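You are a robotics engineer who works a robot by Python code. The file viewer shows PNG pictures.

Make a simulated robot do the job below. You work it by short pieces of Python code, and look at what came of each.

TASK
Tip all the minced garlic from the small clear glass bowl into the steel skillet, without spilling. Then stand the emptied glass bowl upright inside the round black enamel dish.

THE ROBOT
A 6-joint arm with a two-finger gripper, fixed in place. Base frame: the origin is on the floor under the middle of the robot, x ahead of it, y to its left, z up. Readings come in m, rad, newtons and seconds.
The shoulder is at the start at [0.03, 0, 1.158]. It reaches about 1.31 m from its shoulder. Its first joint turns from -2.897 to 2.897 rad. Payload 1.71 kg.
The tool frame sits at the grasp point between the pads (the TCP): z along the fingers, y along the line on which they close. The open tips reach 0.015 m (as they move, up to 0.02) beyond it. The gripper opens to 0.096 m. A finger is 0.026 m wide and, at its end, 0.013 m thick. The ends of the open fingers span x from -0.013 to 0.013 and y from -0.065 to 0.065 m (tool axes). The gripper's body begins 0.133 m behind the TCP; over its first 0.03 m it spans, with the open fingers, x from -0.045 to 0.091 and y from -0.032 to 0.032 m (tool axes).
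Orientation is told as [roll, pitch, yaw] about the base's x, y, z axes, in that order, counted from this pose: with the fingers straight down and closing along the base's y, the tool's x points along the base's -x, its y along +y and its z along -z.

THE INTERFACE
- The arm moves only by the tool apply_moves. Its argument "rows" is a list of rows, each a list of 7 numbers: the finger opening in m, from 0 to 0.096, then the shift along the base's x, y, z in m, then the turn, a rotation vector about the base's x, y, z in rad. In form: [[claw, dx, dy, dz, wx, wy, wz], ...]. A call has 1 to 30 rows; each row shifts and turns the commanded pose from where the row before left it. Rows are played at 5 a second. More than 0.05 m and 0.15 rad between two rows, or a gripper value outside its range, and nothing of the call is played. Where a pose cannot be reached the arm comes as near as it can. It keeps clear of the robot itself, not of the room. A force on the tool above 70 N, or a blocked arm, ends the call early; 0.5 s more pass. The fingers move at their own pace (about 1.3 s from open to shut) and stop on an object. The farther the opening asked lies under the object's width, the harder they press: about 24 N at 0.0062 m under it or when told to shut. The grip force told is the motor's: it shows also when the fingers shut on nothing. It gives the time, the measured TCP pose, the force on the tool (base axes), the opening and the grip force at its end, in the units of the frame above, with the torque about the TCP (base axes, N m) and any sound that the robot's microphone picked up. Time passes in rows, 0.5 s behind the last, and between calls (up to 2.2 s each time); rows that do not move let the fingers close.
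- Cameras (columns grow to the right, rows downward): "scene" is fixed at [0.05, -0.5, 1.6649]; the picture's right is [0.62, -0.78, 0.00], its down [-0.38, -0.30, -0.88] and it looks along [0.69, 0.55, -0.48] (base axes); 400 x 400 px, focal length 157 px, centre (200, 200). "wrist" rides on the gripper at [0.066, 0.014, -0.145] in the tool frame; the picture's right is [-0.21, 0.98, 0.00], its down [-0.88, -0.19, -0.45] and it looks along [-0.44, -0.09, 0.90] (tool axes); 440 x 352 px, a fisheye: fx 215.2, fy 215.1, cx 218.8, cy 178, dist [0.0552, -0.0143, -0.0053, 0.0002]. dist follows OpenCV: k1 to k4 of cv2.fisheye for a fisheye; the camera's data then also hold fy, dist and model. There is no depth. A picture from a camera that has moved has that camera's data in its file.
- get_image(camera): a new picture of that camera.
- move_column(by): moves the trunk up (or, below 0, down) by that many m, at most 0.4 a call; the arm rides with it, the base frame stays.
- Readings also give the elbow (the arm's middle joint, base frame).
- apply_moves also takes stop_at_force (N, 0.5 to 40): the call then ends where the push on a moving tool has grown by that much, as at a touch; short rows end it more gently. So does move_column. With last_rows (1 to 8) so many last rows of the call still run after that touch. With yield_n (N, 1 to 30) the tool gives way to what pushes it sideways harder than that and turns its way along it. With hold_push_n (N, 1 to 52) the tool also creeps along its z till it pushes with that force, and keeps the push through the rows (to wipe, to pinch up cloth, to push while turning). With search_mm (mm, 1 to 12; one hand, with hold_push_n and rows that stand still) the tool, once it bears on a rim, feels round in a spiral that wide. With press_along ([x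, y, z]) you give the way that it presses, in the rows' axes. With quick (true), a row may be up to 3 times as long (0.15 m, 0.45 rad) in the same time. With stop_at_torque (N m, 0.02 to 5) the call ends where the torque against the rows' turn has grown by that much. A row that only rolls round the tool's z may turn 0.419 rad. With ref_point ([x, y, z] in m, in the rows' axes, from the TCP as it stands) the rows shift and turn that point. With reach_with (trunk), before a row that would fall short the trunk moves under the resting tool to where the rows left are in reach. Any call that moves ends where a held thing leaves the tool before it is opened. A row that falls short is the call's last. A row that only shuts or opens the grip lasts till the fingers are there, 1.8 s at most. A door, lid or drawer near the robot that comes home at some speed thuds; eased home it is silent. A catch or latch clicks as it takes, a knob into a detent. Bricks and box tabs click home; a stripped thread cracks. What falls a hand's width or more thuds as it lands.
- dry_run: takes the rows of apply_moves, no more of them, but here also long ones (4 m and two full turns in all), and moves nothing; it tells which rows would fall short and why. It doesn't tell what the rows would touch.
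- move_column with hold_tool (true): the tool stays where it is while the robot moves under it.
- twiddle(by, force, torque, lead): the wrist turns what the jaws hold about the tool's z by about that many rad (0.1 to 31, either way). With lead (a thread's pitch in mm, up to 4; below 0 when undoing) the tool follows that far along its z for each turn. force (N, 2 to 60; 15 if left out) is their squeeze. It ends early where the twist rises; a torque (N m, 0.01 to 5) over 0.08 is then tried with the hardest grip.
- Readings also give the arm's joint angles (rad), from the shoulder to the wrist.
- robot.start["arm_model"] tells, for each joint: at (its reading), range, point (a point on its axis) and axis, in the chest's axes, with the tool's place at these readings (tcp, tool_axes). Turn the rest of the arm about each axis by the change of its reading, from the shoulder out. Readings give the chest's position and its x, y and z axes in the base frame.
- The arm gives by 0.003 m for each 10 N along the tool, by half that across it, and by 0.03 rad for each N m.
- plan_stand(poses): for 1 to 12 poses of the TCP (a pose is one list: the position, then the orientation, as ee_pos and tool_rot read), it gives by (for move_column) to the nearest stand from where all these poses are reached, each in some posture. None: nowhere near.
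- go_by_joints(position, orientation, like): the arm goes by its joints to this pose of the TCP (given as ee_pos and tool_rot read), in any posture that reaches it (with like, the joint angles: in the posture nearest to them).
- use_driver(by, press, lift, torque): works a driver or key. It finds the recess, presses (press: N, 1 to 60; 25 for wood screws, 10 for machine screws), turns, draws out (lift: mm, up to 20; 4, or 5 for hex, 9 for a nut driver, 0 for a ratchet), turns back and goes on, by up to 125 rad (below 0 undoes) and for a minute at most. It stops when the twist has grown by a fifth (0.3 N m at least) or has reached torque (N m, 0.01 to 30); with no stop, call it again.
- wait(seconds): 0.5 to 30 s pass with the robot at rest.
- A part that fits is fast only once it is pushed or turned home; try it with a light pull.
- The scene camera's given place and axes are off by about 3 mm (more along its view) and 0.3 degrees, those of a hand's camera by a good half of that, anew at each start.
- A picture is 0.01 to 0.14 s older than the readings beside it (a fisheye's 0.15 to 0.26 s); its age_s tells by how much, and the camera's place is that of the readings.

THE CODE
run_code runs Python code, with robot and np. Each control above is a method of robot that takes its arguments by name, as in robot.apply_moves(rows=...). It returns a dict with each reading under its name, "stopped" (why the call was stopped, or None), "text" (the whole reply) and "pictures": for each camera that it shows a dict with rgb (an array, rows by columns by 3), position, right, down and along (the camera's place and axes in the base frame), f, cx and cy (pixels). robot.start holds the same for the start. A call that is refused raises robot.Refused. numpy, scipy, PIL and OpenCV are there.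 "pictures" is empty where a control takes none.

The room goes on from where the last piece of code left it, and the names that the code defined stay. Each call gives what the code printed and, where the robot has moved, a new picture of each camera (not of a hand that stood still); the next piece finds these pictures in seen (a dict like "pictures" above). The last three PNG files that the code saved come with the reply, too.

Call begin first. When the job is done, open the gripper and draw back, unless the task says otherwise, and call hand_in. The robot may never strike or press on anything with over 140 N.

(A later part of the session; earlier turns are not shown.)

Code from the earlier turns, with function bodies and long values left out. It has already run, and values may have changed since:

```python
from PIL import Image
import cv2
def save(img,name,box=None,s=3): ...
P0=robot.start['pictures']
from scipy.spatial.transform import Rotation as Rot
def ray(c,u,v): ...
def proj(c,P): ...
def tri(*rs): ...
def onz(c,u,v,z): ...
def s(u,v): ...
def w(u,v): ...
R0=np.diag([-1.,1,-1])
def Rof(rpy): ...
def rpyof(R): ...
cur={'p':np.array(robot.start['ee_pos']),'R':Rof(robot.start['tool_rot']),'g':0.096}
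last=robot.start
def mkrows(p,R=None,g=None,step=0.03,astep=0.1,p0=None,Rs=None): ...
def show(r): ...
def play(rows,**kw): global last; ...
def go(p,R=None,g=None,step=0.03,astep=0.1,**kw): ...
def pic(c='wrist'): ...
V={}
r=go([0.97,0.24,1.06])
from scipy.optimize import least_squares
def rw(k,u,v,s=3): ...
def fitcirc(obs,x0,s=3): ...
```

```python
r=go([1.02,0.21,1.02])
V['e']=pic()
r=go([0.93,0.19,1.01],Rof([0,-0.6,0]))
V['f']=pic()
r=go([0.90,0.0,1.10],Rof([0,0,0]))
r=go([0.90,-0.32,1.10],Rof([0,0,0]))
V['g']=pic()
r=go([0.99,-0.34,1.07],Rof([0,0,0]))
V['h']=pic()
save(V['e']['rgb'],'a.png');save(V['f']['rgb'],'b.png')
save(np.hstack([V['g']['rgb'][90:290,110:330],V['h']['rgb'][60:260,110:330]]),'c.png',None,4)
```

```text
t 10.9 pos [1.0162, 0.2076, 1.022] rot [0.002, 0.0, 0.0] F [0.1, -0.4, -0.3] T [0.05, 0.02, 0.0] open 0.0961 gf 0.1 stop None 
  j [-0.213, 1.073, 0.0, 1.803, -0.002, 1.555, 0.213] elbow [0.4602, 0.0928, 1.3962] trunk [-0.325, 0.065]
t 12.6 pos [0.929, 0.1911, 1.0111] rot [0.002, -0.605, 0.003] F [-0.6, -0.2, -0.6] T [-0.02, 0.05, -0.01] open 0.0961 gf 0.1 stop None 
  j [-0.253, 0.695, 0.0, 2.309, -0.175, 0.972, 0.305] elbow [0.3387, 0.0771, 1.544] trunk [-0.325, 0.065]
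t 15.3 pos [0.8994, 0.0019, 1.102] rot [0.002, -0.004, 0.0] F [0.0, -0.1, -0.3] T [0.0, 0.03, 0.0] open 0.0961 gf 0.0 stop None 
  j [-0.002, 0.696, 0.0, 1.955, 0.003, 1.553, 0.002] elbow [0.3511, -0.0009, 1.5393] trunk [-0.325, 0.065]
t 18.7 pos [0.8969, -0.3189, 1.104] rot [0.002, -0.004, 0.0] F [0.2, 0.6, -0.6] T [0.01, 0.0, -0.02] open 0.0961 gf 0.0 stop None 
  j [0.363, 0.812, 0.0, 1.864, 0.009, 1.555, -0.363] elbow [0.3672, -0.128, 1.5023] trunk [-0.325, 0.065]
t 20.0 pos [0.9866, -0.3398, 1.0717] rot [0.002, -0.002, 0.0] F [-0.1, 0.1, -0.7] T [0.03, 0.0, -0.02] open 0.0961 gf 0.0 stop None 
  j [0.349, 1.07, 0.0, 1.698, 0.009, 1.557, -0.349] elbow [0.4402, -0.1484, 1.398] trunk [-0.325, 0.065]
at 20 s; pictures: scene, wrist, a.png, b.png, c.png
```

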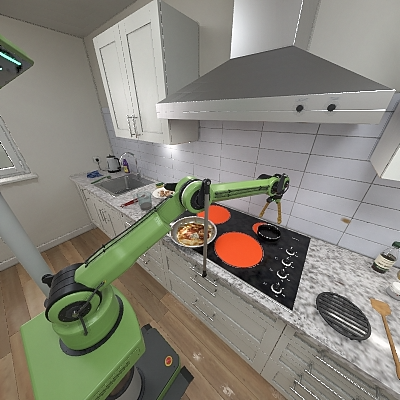

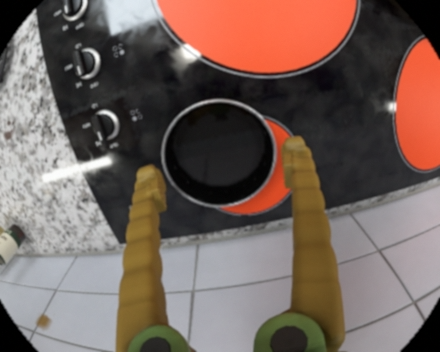

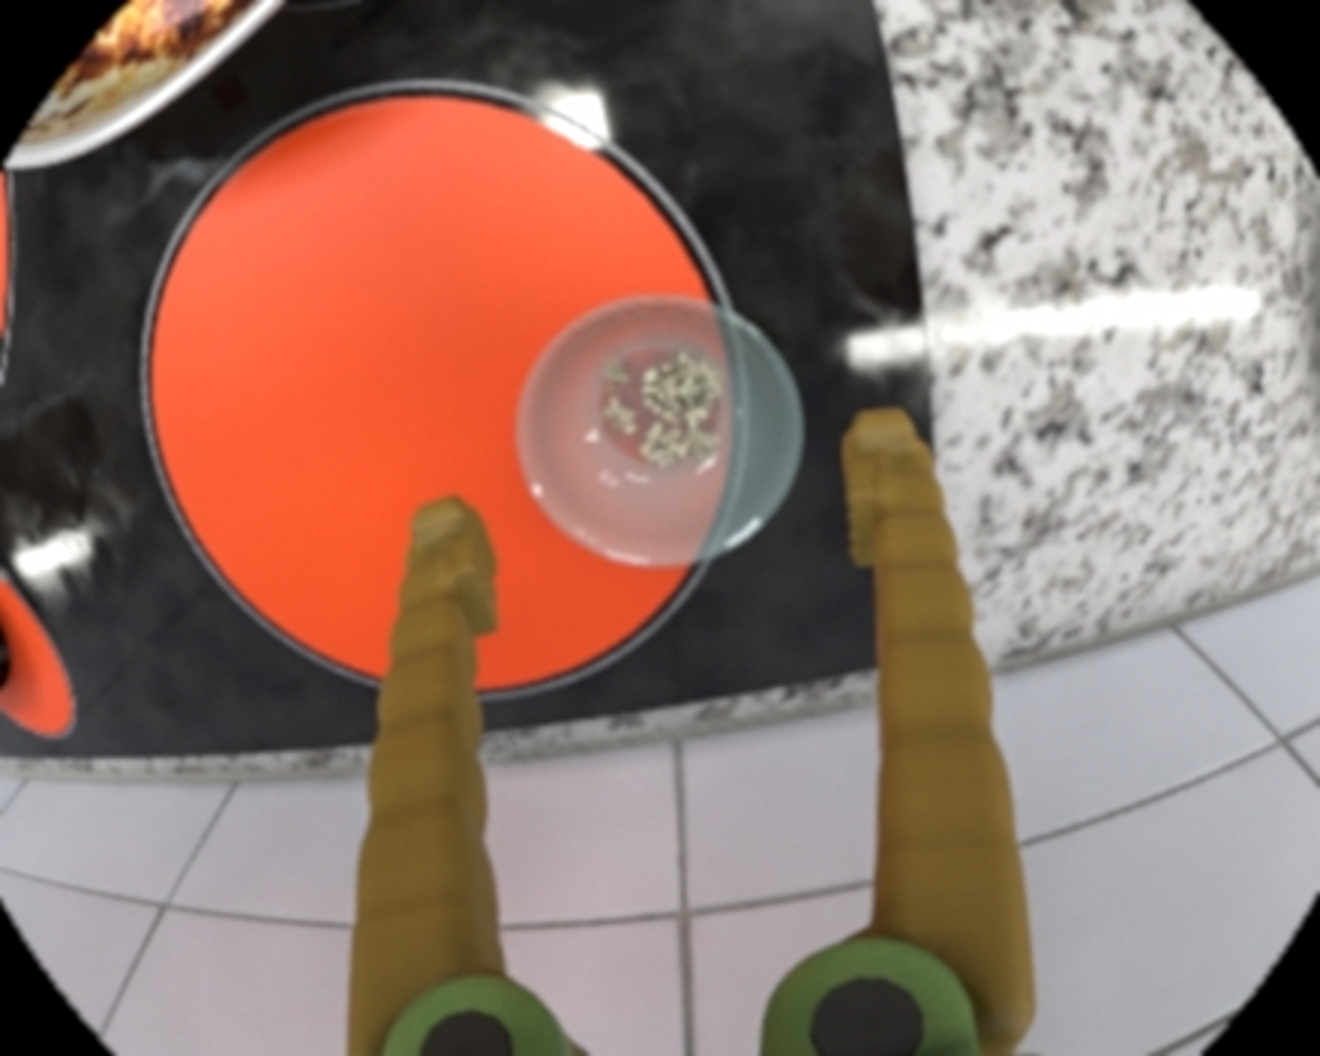

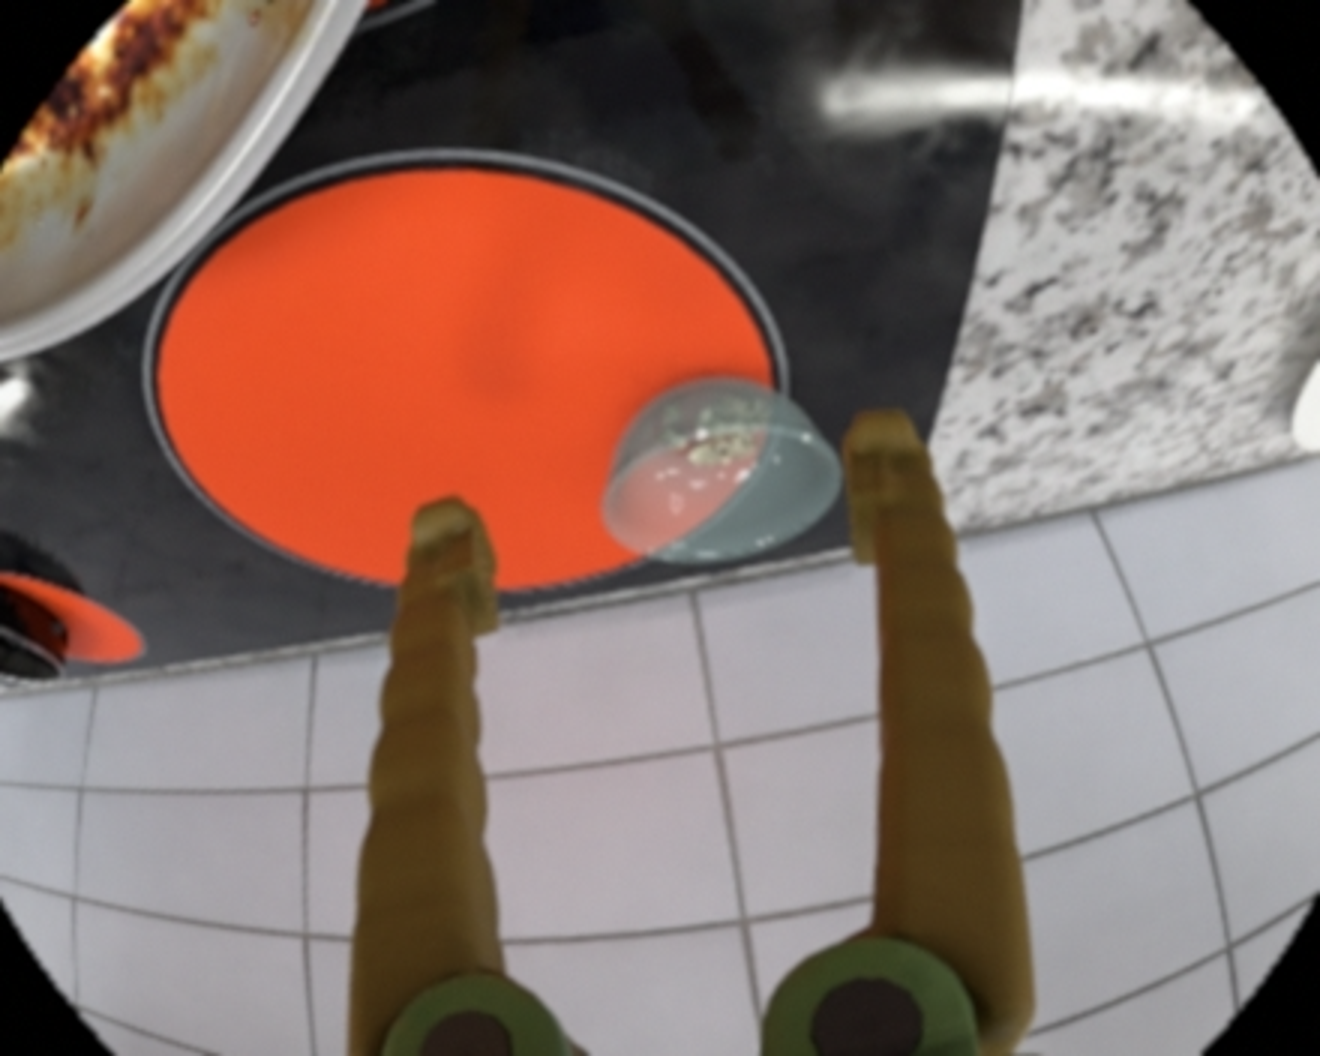

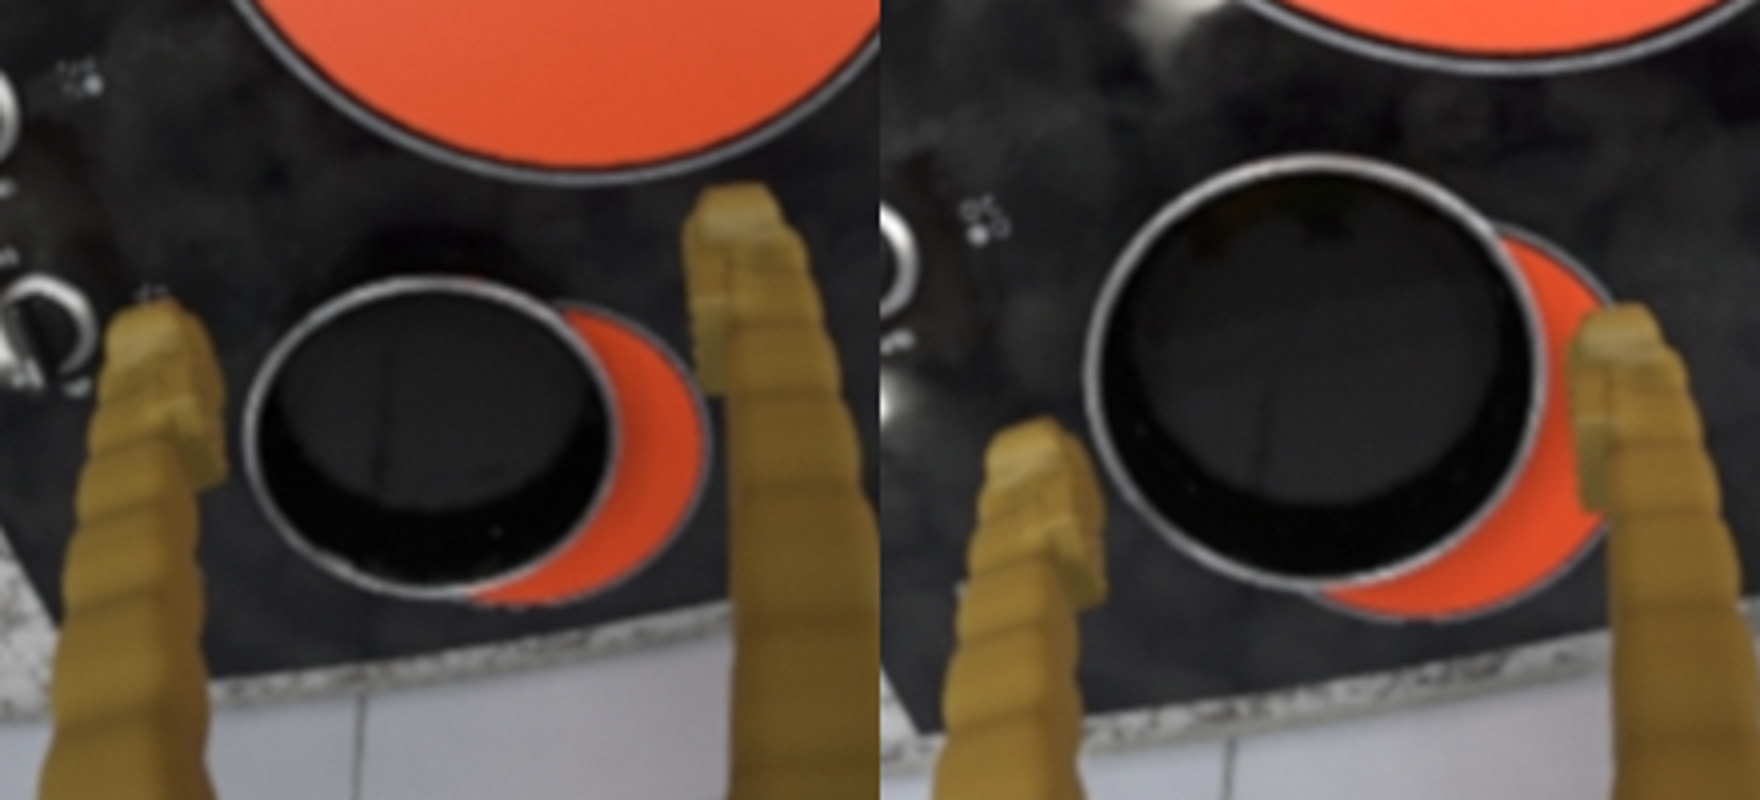

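```python
bo={'c':[(611,658),(787,655),(700,728),(640,707),(760,707)],'d':[(496,520),(723,522),(612,627),(530,447),(690,447),(530,595),(690,597)],
'e':[(516,430),(804,428),(660,295),(660,567),(560,333),(762,333),(560,527),(762,527)],'f':[(602,513),(842,470),(700,563),(790,541),(635,551),(740,424),(660,448)]}
print('bowl',fitcirc(bo,[1.03,.24,.95,.04]))
def cg(u,v): return (110+u/4,90+v/4)
def ch(u,v): return (110+(u-880)/4,60+v/4)
print('dish',fitcirc({'g':[cg(243,435),cg(620,435),cg(430,276),cg(430,603),cg(295,322),cg(565,322),cg(295,553),cg(565,553)],'h':[ch(1084,372),ch(1547,372),ch(1318,154),ch(1310,592),ch(1152,217),ch(1480,217),ch(1152,530),ch(1478,530)]},[1,-.35,.96,.07],s=1))
print('dish floor',fitcirc({'g':[cg(280,400),cg(588,400),cg(435,512),cg(330,478),cg(540,478)],'h':[ch(1135,330),ch(1502,330),ch(1320,505),ch(1190,455),ch(1450,455)]},[1,-.35,.92,.06],s=1))
print('burner',fitcirc({'d':[(188,440),(400,235),(480,711),(600,320),(260,285),(260,620),(600,662)],'e':[(152,370),(420,96),(490,689),(240,168),(620,168),(240,590),(660,610)],'f':[(158,370),(450,167),(520,590),(700,250),(230,500),(250,230)]},[1.0,.15,.91,.1]))
def overlay(c,circs,name,box=None,s=8):
    im=Image.fromarray(c['rgb'])
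    if box is None: box=(0,0,im.width,im.height)
    im=im.crop(box);im=np.array(im.resize((int(im.width*s),int(im.height*s)),Image.BICUBIC))
    for cc in circs:
        if np.ndim(cc)==1:
            x,y,z,r=cc
            a=np.linspace(0,2*np.pi,60)
            P=np.stack([x+r*np.cos(a),y+r*np.sin(a),z+0*a],1)
        else: P=cc
        uv=(proj(c,P)+.5-np.array(box[:2]))*s
        for u,v in uv: cv2.circle(im,(int(u),int(v)),2,(0,0,255),-1)
    Image.fromarray(im).save(name)
save(V['f']['rgb'],'a.png',(190,110,295,200),10)
save(seen['scene']['rgb'],'b.png',(100,150,320,300),5)
```

```text
bowl (array([1.0164, 0.2097, 0.9595, 0.0491]), array([-0.5,  1.3, -0.6, -3.8,  0.7,  0.6, -1.1,  1.8, -0.3,  0.3,  1.6,
       -0.2,  0.8, -1.2, -0.9, -0.3,  0.1, -0.9,  0. , -0.9,  0.1, -0.2,
        0.9,  1.4, -0.7,  2. ,  0.1]))
dish (array([ 1.021 , -0.3475,  0.9514,  0.0785]), array([-0.5, -0.7,  1. ,  2.4,  1.6,  0.8,  1.2, -0.1, -1.7, -0.7, -0.4,
       -0.8, -0.8,  0. , -0.9, -0.5]))
dish floor (array([ 1.0214, -0.346 ,  0.8916,  0.0735]), array([ 1.1, -0. , -0.7,  0.5,  0.4, -0.8, -0.5, -0.3, -0.5,  0.7]))
burner (array([1.0029, 0.1047, 0.9182, 0.1359]), array([ 2.5, -1.4, -0.1, -0.5,  0.4,  1.5, -2.7,  0.4, -1.1,  0.3, -0.5,
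       -0.8,  0.5, -0.3,  1.3,  2.2,  3.4,  1.9, -7.2,  0.1]))
at 20 s; pictures: a.png, b.png
```

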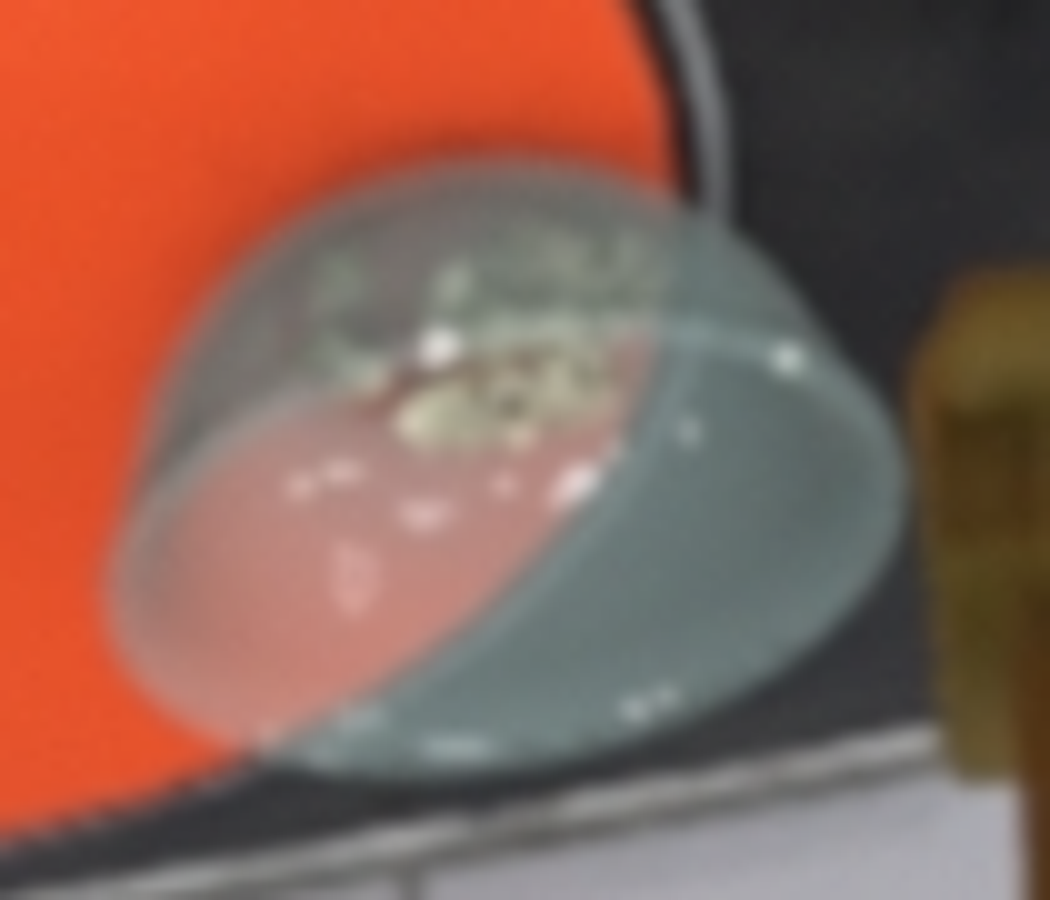

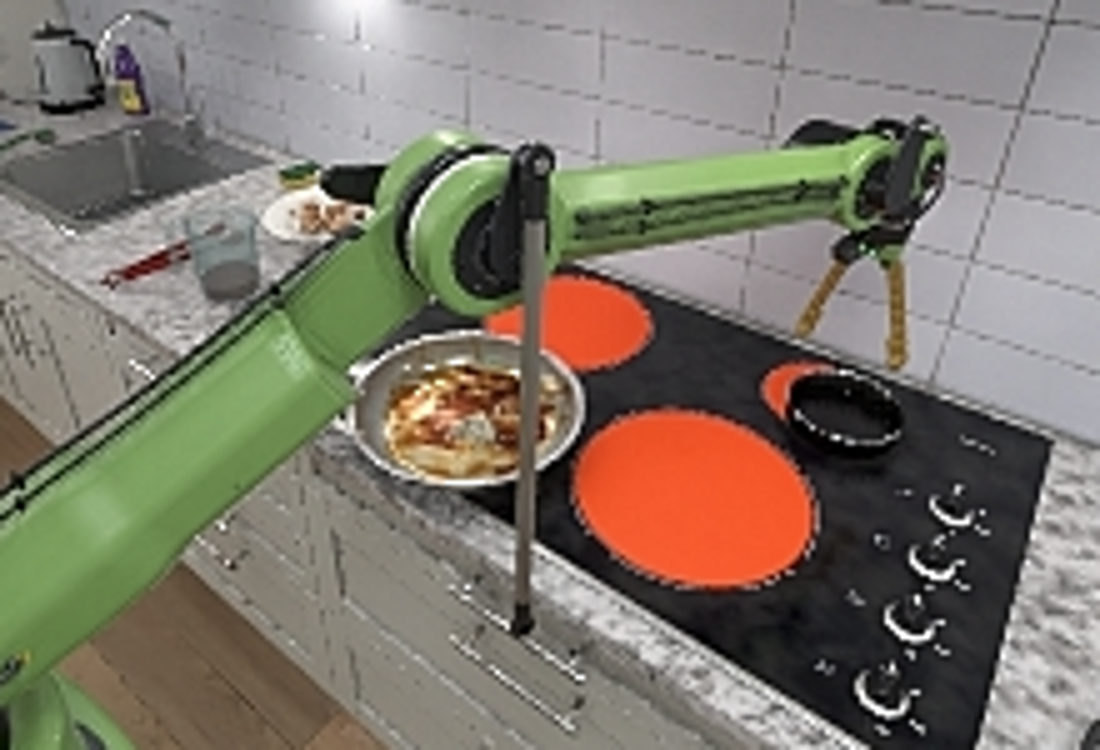

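```python
sil=np.array([(103,595),(112,545),(133,480),(160,385),(190,320),(240,258),(300,205),(380,170),(500,152),(600,168),(700,208),(760,255),(800,305),(835,355),(885,410),(908,480),(890,560),(830,630),(740,700),(640,748),(540,773),(440,783),(330,772),(230,745),(160,705),(118,650)])/10+np.array([190,110])-.5
cnt=sil.astype(np.float32).reshape(-1,1,2)
# fit rim in f alone at several z
rimf=[(103,595),(908,480),(890,560),(830,630),(740,700),(640,748),(540,773),(440,783),(330,772),(230,745),(160,705),(118,650),(885,410),(640,322),(500,335),(300,400),(170,485)]
rimf=[(190+u/10,110+v/10) for u,v in rimf]
for z in (0.955,0.96,0.965):
    P=np.array([onz(V['f'],u-.5,v-.5,z) for u,v in rimf])
    f=least_squares(lambda x:np.hypot(P[:,0]-x[0],P[:,1]-x[1])-x[2],[1,.2,.05]);
    P2=np.array([onz(V['e'],u/3-.5,v/3-.5,z) for u,v in bo['e']])
    f2=least_squares(lambda x:np.hypot(P2[:,0]-x[0],P2[:,1]-x[1])-x[2],[1,.2,.05]);
    print(z,f.x,f2.x)
    if z==0.96: cx,cy=f.x[:2]
a=np.linspace(0,2*np.pi,90)
for z in np.arange(0.912,0.962,0.003):
    for r in np.arange(0.055,0.0,-0.0003):
        uv=proj(V['f'],np.stack([cx+r*np.cos(a),cy+r*np.sin(a),z+0*a],1))
        if min(cv2.pointPolygonTest(cnt,(float(u),float(v)),True) for u,v in uv)>-0.5: break
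    print(round(z,3),round(r,4))
```

```text
0.955 [1.0252 0.2099 0.0513] [1.0178 0.2085 0.0498]
0.96 [1.0169 0.2097 0.0494] [1.0162 0.2089 0.0486]
0.965 [1.0085 0.2095 0.0476] [1.0146 0.2092 0.0474]
0.912 0.0253
0.915 0.0286
0.918 0.0316
0.921 0.0343
0.924 0.0367
0.927 0.0388
0.93 0.0409
0.933 0.0424
0.936 0.0433
0.939 0.0439
0.942 0.0448
0.945 0.0454
0.948 0.0463
0.951 0.0472
0.954 0.0484
0.957 0.049
0.96 0.0478
at 20 s; pictures: none, as the robot has not moved
```

```python
B=np.array([1.0165,0.2093,0.960])
Rg=Rof([-0.26,0,0])
Pg=B+np.array([0,0.0455,-0.006])
r=go([0.96,-0.1,1.09],Rof([0,0,0]),g=0.036)
r=go(Pg-0.08*Rg[:,2],Rg)
V['i']=pic()
r=go(Pg-0.04*Rg[:,2],Rg,step=0.015)
V['j']=pic()
overlay(V['j'],[[*B,0.049],np.array([Pg,Pg+0.02*Rg[:,2]])],'a.png',(120,60,330,260),5)
PAN=np.array([0.690,0.061,0.964])
lip_t=Rg.T@(B+np.array([0,-0.049,0])-Pg)
def pourpose(az,th,lip):
    Rz=Rot.from_euler('z',az-np.pi/2).as_matrix()
    R=Rz@Rot.from_euler('x',th).as_matrix()@Rg
    return np.array(lip)-R@lip_t,R
for az in (np.radians(35),np.radians(50),np.radians(90)):
    p0,Rs=cur['p'],cur['R'];rows=[]
    for th in np.radians([0,20,40,60,80,100,120,140]):
        p,R=pourpose(az,th,[0.70,0.07,1.03])
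        rows.append([0.036,*(p-p0),*Rot.from_matrix(R@Rs.T).as_rotvec()]);p0,Rs=p,R
    print(az,p,p-0.252*R[:,2]);print(robot.dry_run(rows=[[float(x) for x in q] for q in rows])['text'])
```

```text
t 22.5 pos [0.9579, -0.0996, 1.0884] rot [-0.001, 0.0, 0.001] F [0.2, 0.2, 0.5] T [0.0, 0.0, 0.01] open 0.0357 gf 0.1 stop None 
  j [0.108, 0.84, 0.0, 1.866, 0.002, 1.555, -0.108] elbow [0.3986, -0.0399, 1.4919] trunk [-0.325, 0.065]
t 26.2 pos [1.0146, 0.2763, 1.0331] rot [-0.259, -0.003, 0.001] F [-0.5, 0.4, -0.6] T [-0.01, -0.01, 0.02] open 0.0357 gf 0.1 stop None 
  j [-0.34, 1.194, 0.0, 1.677, -0.251, 1.641, 0.335] elbow [0.4664, 0.1566, 1.3413] trunk [-0.325, 0.065]
t 27.3 pos [1.015, 0.2675, 0.9942] rot [-0.259, -0.005, 0.001] F [0.8, 0.1, 0.9] T [0.03, 0.0, -0.03] open 0.0357 gf 0.1 stop None 
  j [-0.332, 1.21, 0.0, 1.749, -0.253, 1.637, 0.325] elbow [0.4725, 0.1543, 1.3334] trunk [-0.325, 0.065]
0.6108652381980153 [0.6439 0.0307 1.0953] [ 0.475  -0.0876  0.9504]
would fall short: row 7, 8 (row 7: joint 3 at its end (1 is at the shoulder); short by 0.03 m and 0.314 rad; the last pose is in reach with the trunk moved by -0.2 m; with reach_with the robot looks for a place from which the rows are in reach)
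0.8726646259971648 [0.6559 0.0175 1.0953] [ 0.5234 -0.1404  0.9504]
would fall short: row 7, 8 (row 7: joint 3 at its end (1 is at the shoulder); short by 0.018 m and 0.192 rad; the last pose is in reach with the trunk moved by -0.15 m; with reach_with the robot looks for a place from which the rows are in reach)
1.5707963267948966 [0.7    0.0015 1.0953] [ 0.7    -0.2047  0.9504]
would fall short: row 8 (row 8: the arm would meet the robot's body; short by 0.024 m and 0.262 rad; the last pose is in reach with the trunk moved by -0.25 m; with reach_with the robot looks for a place from which the rows are in reach)
at 28 s; pictures: scene, wrist, a.png
```

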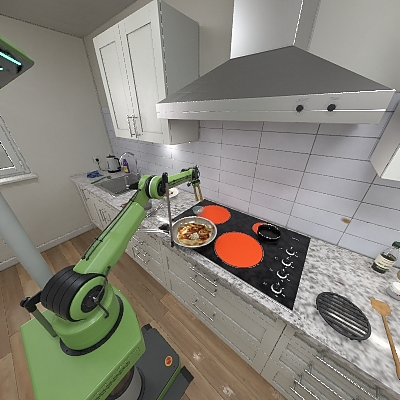

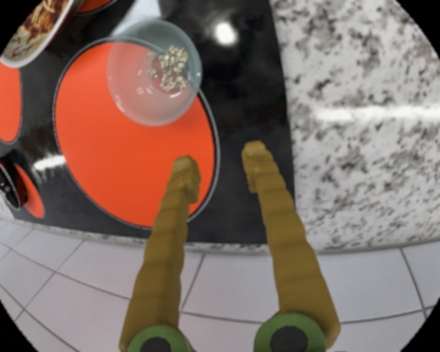

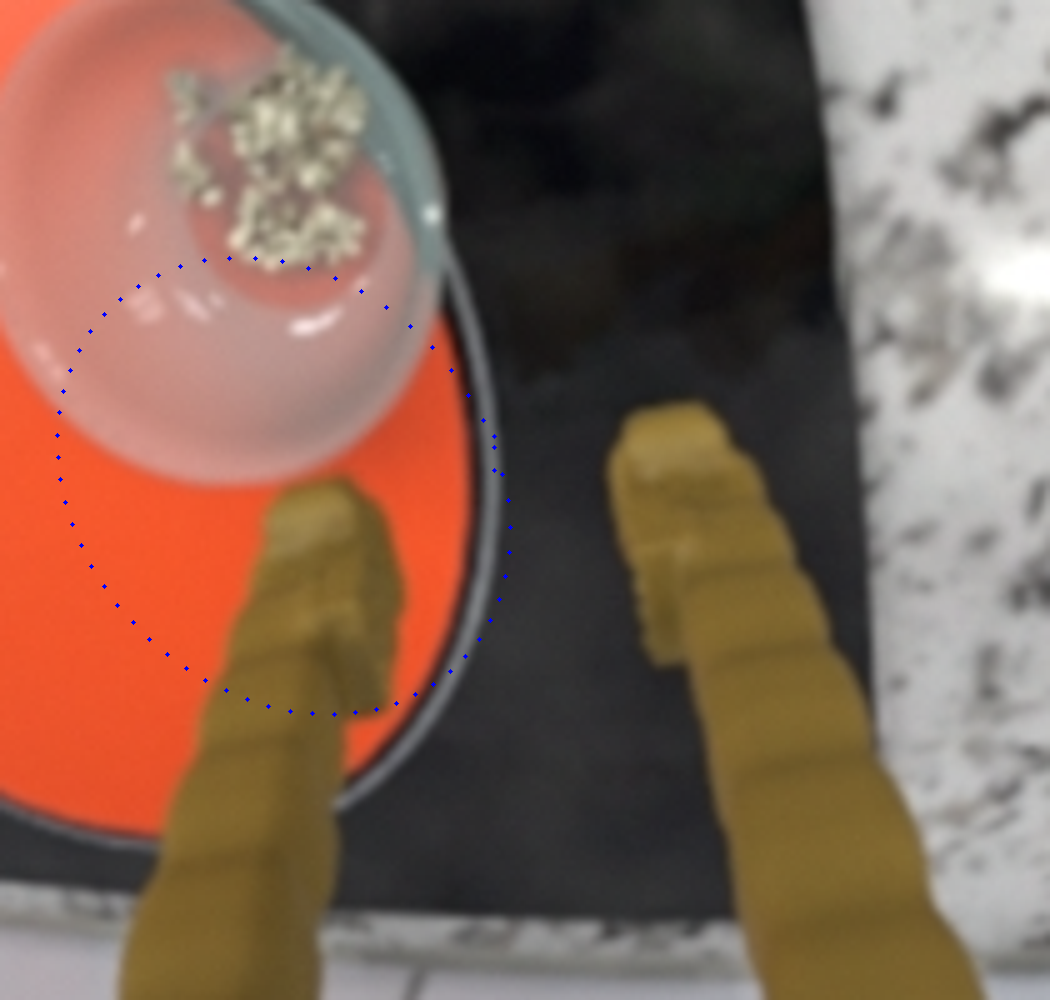

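```python
V['k']=pic()
BUR=[1.0029,0.1047,0.9182,0.1359]
overlay(V['i'],[[*B,0.049],BUR],'a.png',None,3)
overlay(V['k'],[[*B,0.049],BUR],'b.png',None,3)
save(np.hstack([P0['scene']['rgb'][190:240,175:245],seen['scene']['rgb'][190:240,175:245]]),'c.png',None,10)
print(last['text'])
```

```text
clock: 27.3
ee_pos: [1.015, 0.2675, 0.9942]
tool_rot: [-0.259, -0.005, 0.001]
force: [0.8, 0.1, 0.9]
torque: [0.03, 0.0, -0.03]
opening: 0.0357
gripper_force: 0.1
joint angles: [-0.332, 1.21, 0.0, 1.749, -0.253, 1.637, 0.325]
elbow: [0.4725, 0.1543, 1.3334]
joints allow a turn about the tool's z of: [2.618, -3.316]
trunk travel left (down, up): [-0.325, 0.065]
chest position: [0.019, 0.0005, 1.1573]
chest axes: [[0.9999, 0.0, -0.0159], [0.0, 1.0, 0.0], [0.0159, 0.0, 0.9999]]
at 28 s; pictures: a.png, b.png, c.png
```

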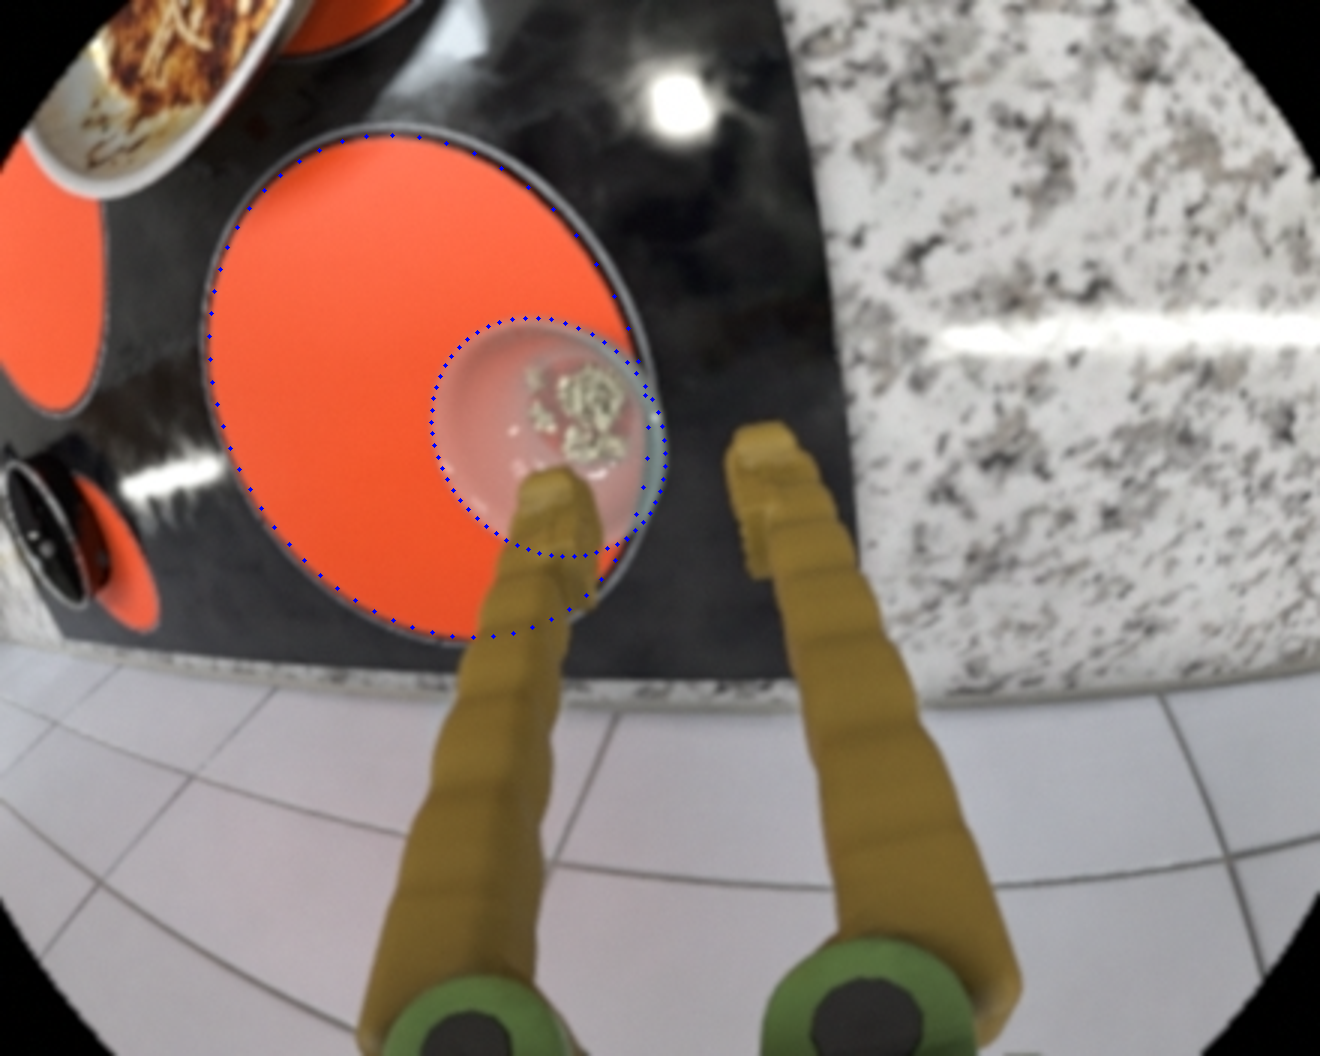

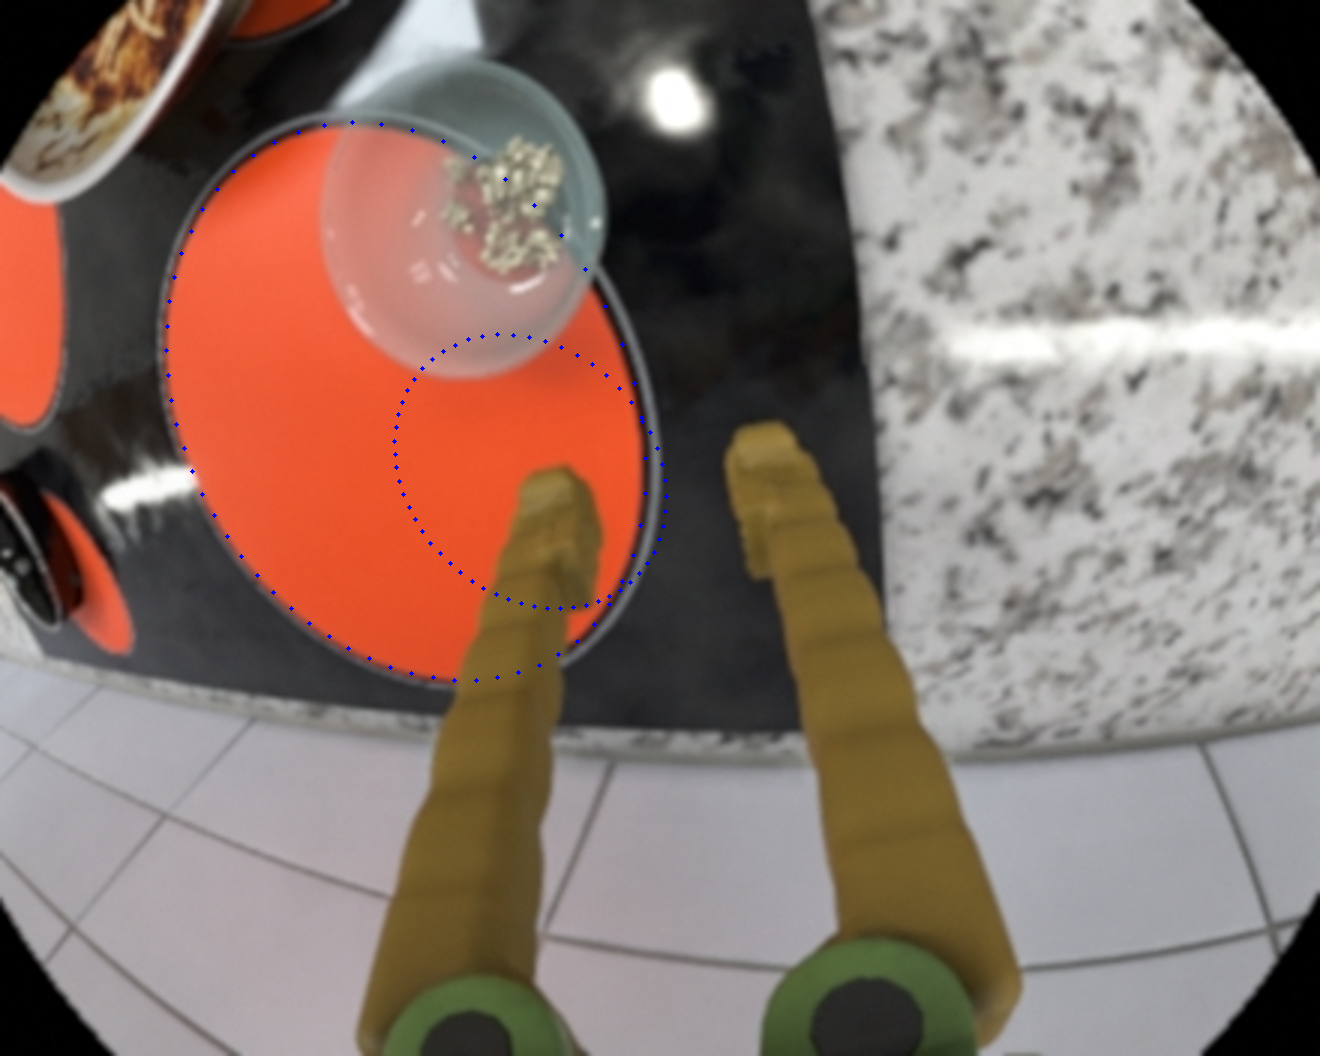

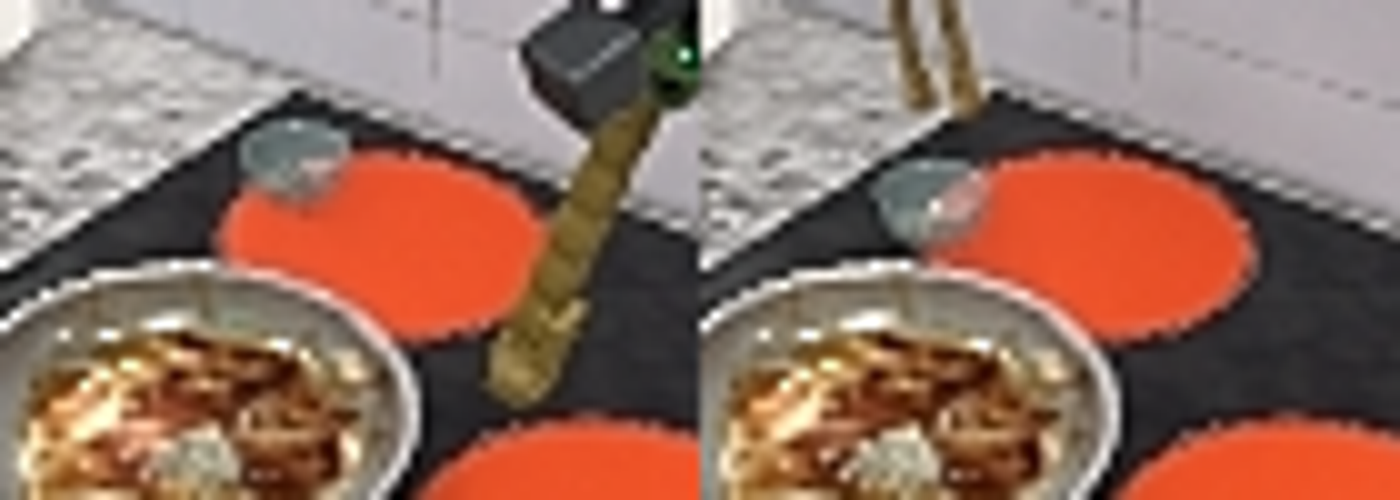

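```python
def circ_at(k,pts,z,s=3):
    P=np.array([onz(V[k],u/s-.5,v/s-.5,z) for u,v in pts])
    f=least_squares(lambda x:np.hypot(P[:,0]-x[0],P[:,1]-x[1])-x[2],[*P[:,:2].mean(0),.05]);return f.x,np.round(f.fun*1000,1)
x,res=circ_at('k',[(320,215),(606,220),(465,57),(465,379),(362,332),(565,332),(365,100),(565,103)],0.96);print(x,res)
B=np.array([x[0],x[1],0.96]);Pg=B+np.array([0,0.0455,-0.006])
r=go(cur['p']-0.03*Rg[:,2],Rg,step=0.015)
r=go(Pg-0.07*Rg[:,2],Rg,step=0.015)
robot.wait(seconds=2)
V['l']=pic()
overlay(V['l'],[[*B,0.049],BUR],'a.png',(110,60,330,260),5)
```

```text
[0.9316 0.2101 0.0491] [ 0.3  0.4 -0.5 -0.7  0.4 -0.1 -0.2  0.3]
t 28.7 pos [1.015, 0.275, 1.0224] rot [-0.259, -0.003, 0.001] F [-0.1, -0.3, 0.4] T [-0.01, 0.03, 0.0] open 0.0357 gf 0.0 stop None 
  j [-0.339, 1.196, 0.0, 1.698, -0.251, 1.641, 0.332] elbow [0.4683, 0.1522, 1.3445] trunk [-0.325, 0.065]
t 30.9 pos [0.929, 0.2735, 1.0233] rot [-0.259, -0.005, 0.001] F [-0.2, 1.1, 0.1] T [0.02, -0.02, 0.01] open 0.0357 gf 0.2 stop None 
  j [-0.368, 0.963, 0.0, 1.925, -0.25, 1.646, 0.361] elbow [0.4134, 0.1473, 1.4436] trunk [-0.325, 0.065]
at 33 s; pictures: scene, wrist, a.png
```

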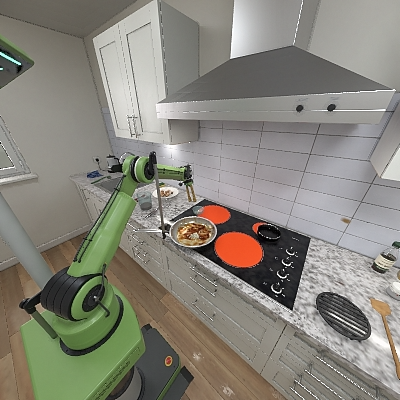

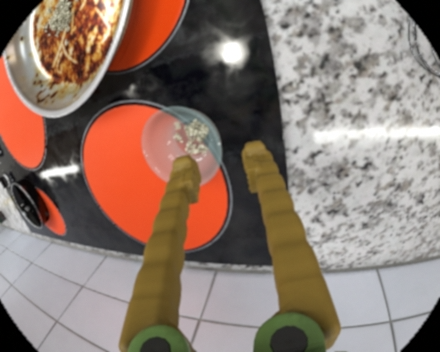

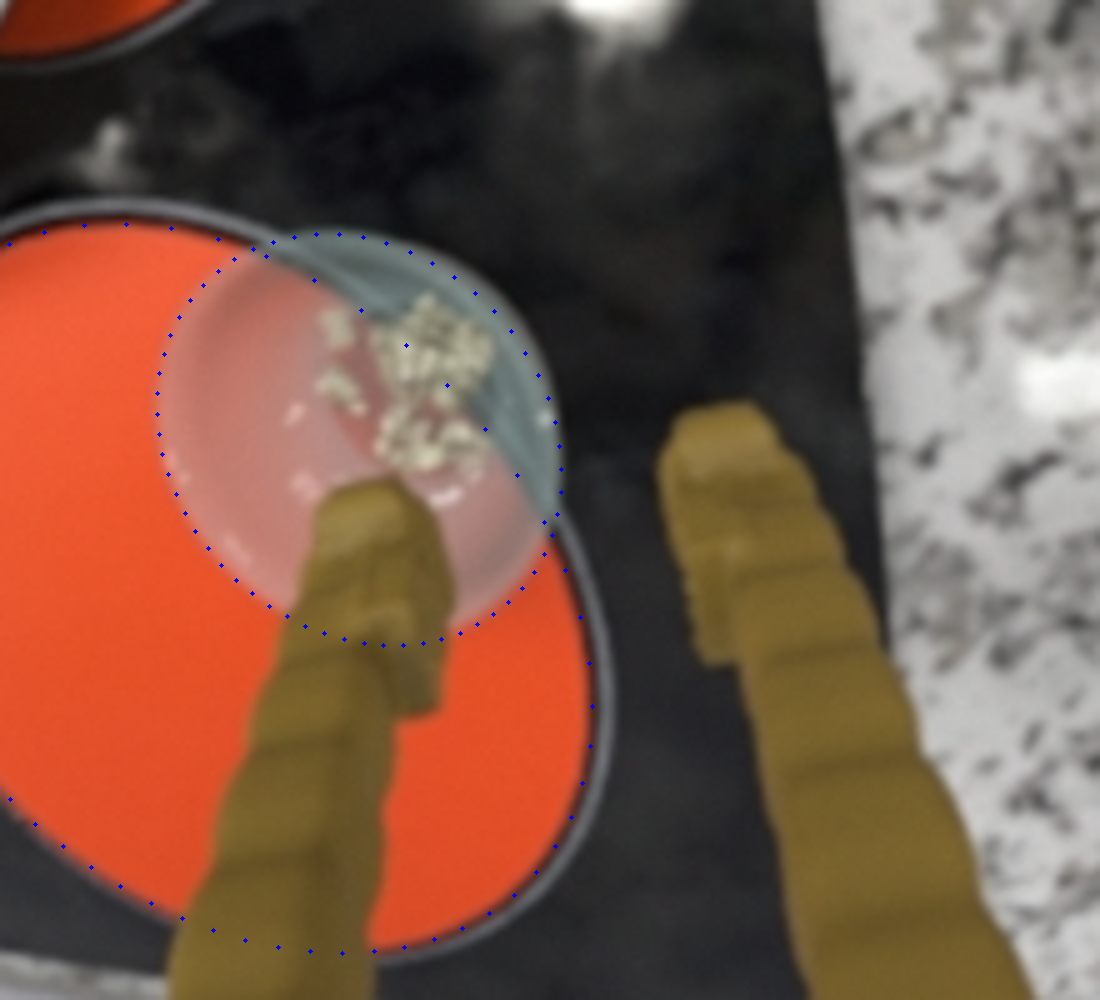

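```python
def err(): return cur['p']-np.array(last['ee_pos'])
r=go(Pg-0.032*Rg[:,2]+np.array([0.002,-0.001,-0.001]),Rg,step=0.012)
print(Pg-0.032*Rg[:,2])
V['m']=pic()
overlay(V['m'],[[*B,0.049],BUR],'a.png',(110,60,330,260),5)
```

```text
t 34.2 pos [0.9311, 0.2652, 0.986] rot [-0.259, -0.005, 0.001] F [0.6, 0.4, 0.3] T [-0.01, -0.03, 0.01] open 0.0357 gf 0.0 stop None 
  j [-0.358, 0.995, 0.0, 1.984, -0.251, 1.644, 0.353] elbow [0.423, 0.1489, 1.4264] trunk [-0.325, 0.065]
[0.9316 0.2638 0.9849]
at 34 s; pictures: scene, wrist, a.png
```

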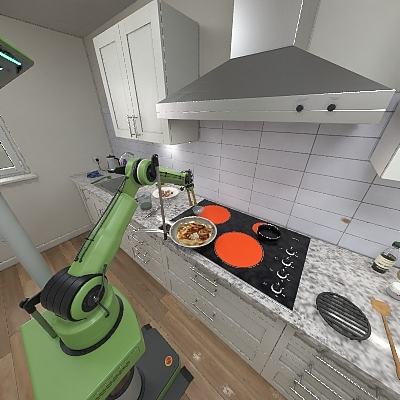

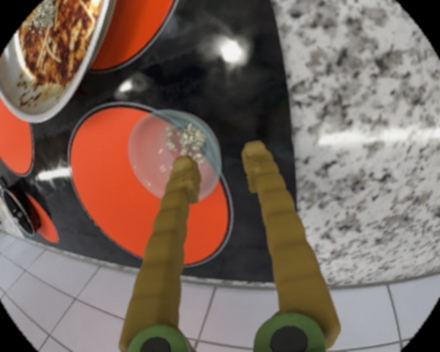

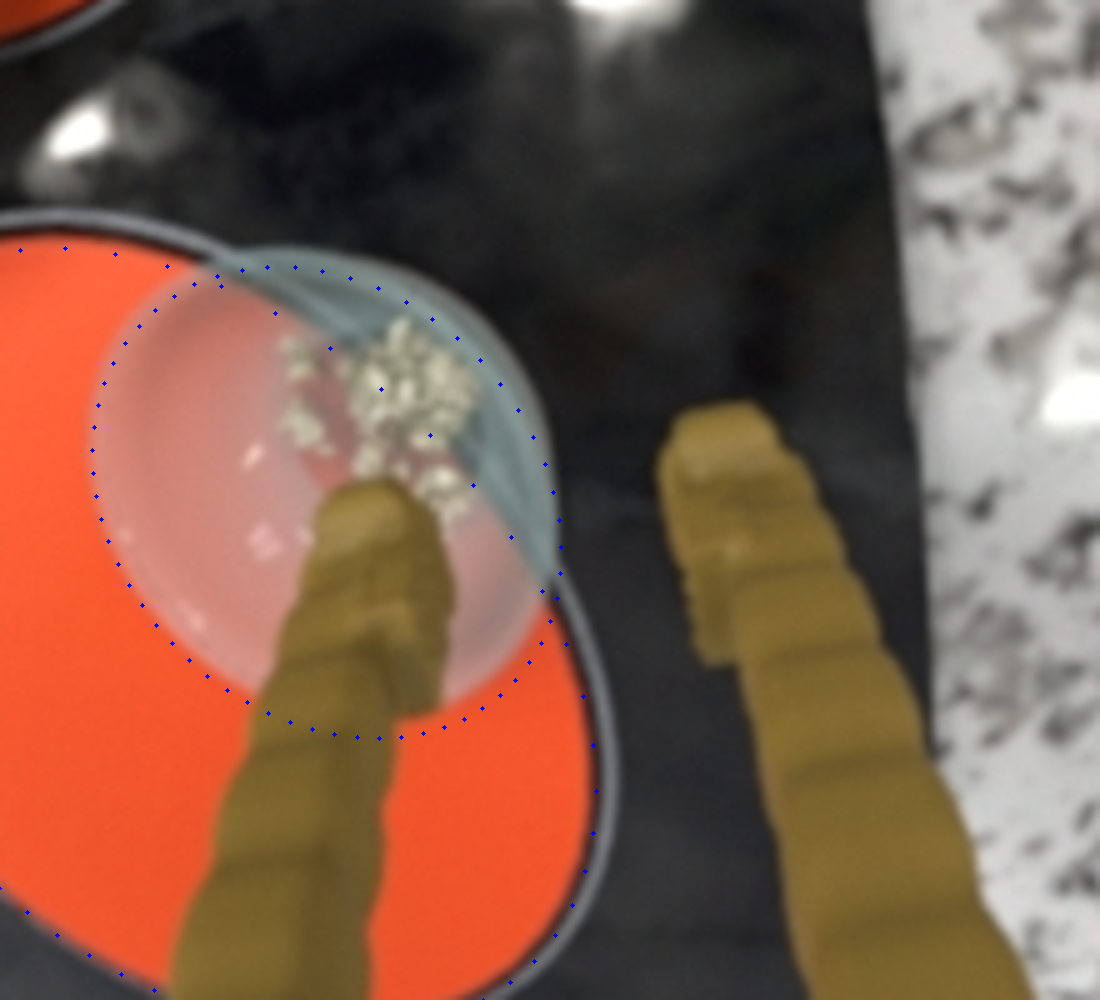

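```python
r=robot.wait(seconds=0.6);show(r);last=r
V['m']=pic()
overlay(V['m'],[[*B,0.049],BUR],'a.png',(110,60,330,260),4)
r=go(cur['p']+(Pg-np.array(last['ee_pos'])),Rg,step=0.005,stop_at_force=4)
r=robot.wait(seconds=0.6);show(r);last=r
print(Pg)
V['n']=pic()
overlay(V['n'],[[*B,0.049],BUR],'b.png',(100,60,320,260),5)
```

```text
t 34.8 pos [0.9313, 0.2652, 0.9859] rot [-0.259, -0.005, 0.001] F [-0.3, -0.5, 0.4] T [0.02, 0.03, 0.01] open 0.0357 gf 0.1 stop None 
  j [-0.358, 0.995, 0.0, 1.984, -0.251, 1.644, 0.353] elbow [0.423, 0.1489, 1.4264] trunk [-0.325, 0.065]
t 36.7 pos [0.9319, 0.2536, 0.9536] rot [-0.259, -0.005, 0.001] F [-0.7, -0.5, 0.7] T [0.02, -0.02, 0.02] open 0.0357 gf 0.1 stop None 
  j [-0.347, 1.021, 0.0, 2.035, -0.251, 1.641, 0.34] elbow [0.4293, 0.1437, 1.4214] trunk [-0.325, 0.065]
t 37.3 pos [0.932, 0.2538, 0.9536] rot [-0.259, -0.005, 0.001] F [0.7, -0.7, -0.1] T [-0.01, 0.0, 0.0] open 0.0357 gf 0.2 stop None 
  j [-0.347, 1.021, 0.0, 2.035, -0.251, 1.641, 0.34] elbow [0.4293, 0.1437, 1.4214] trunk [-0.325, 0.065]
[0.9316 0.2556 0.954 ]
at 37 s; pictures: scene, wrist, a.png, b.png
```

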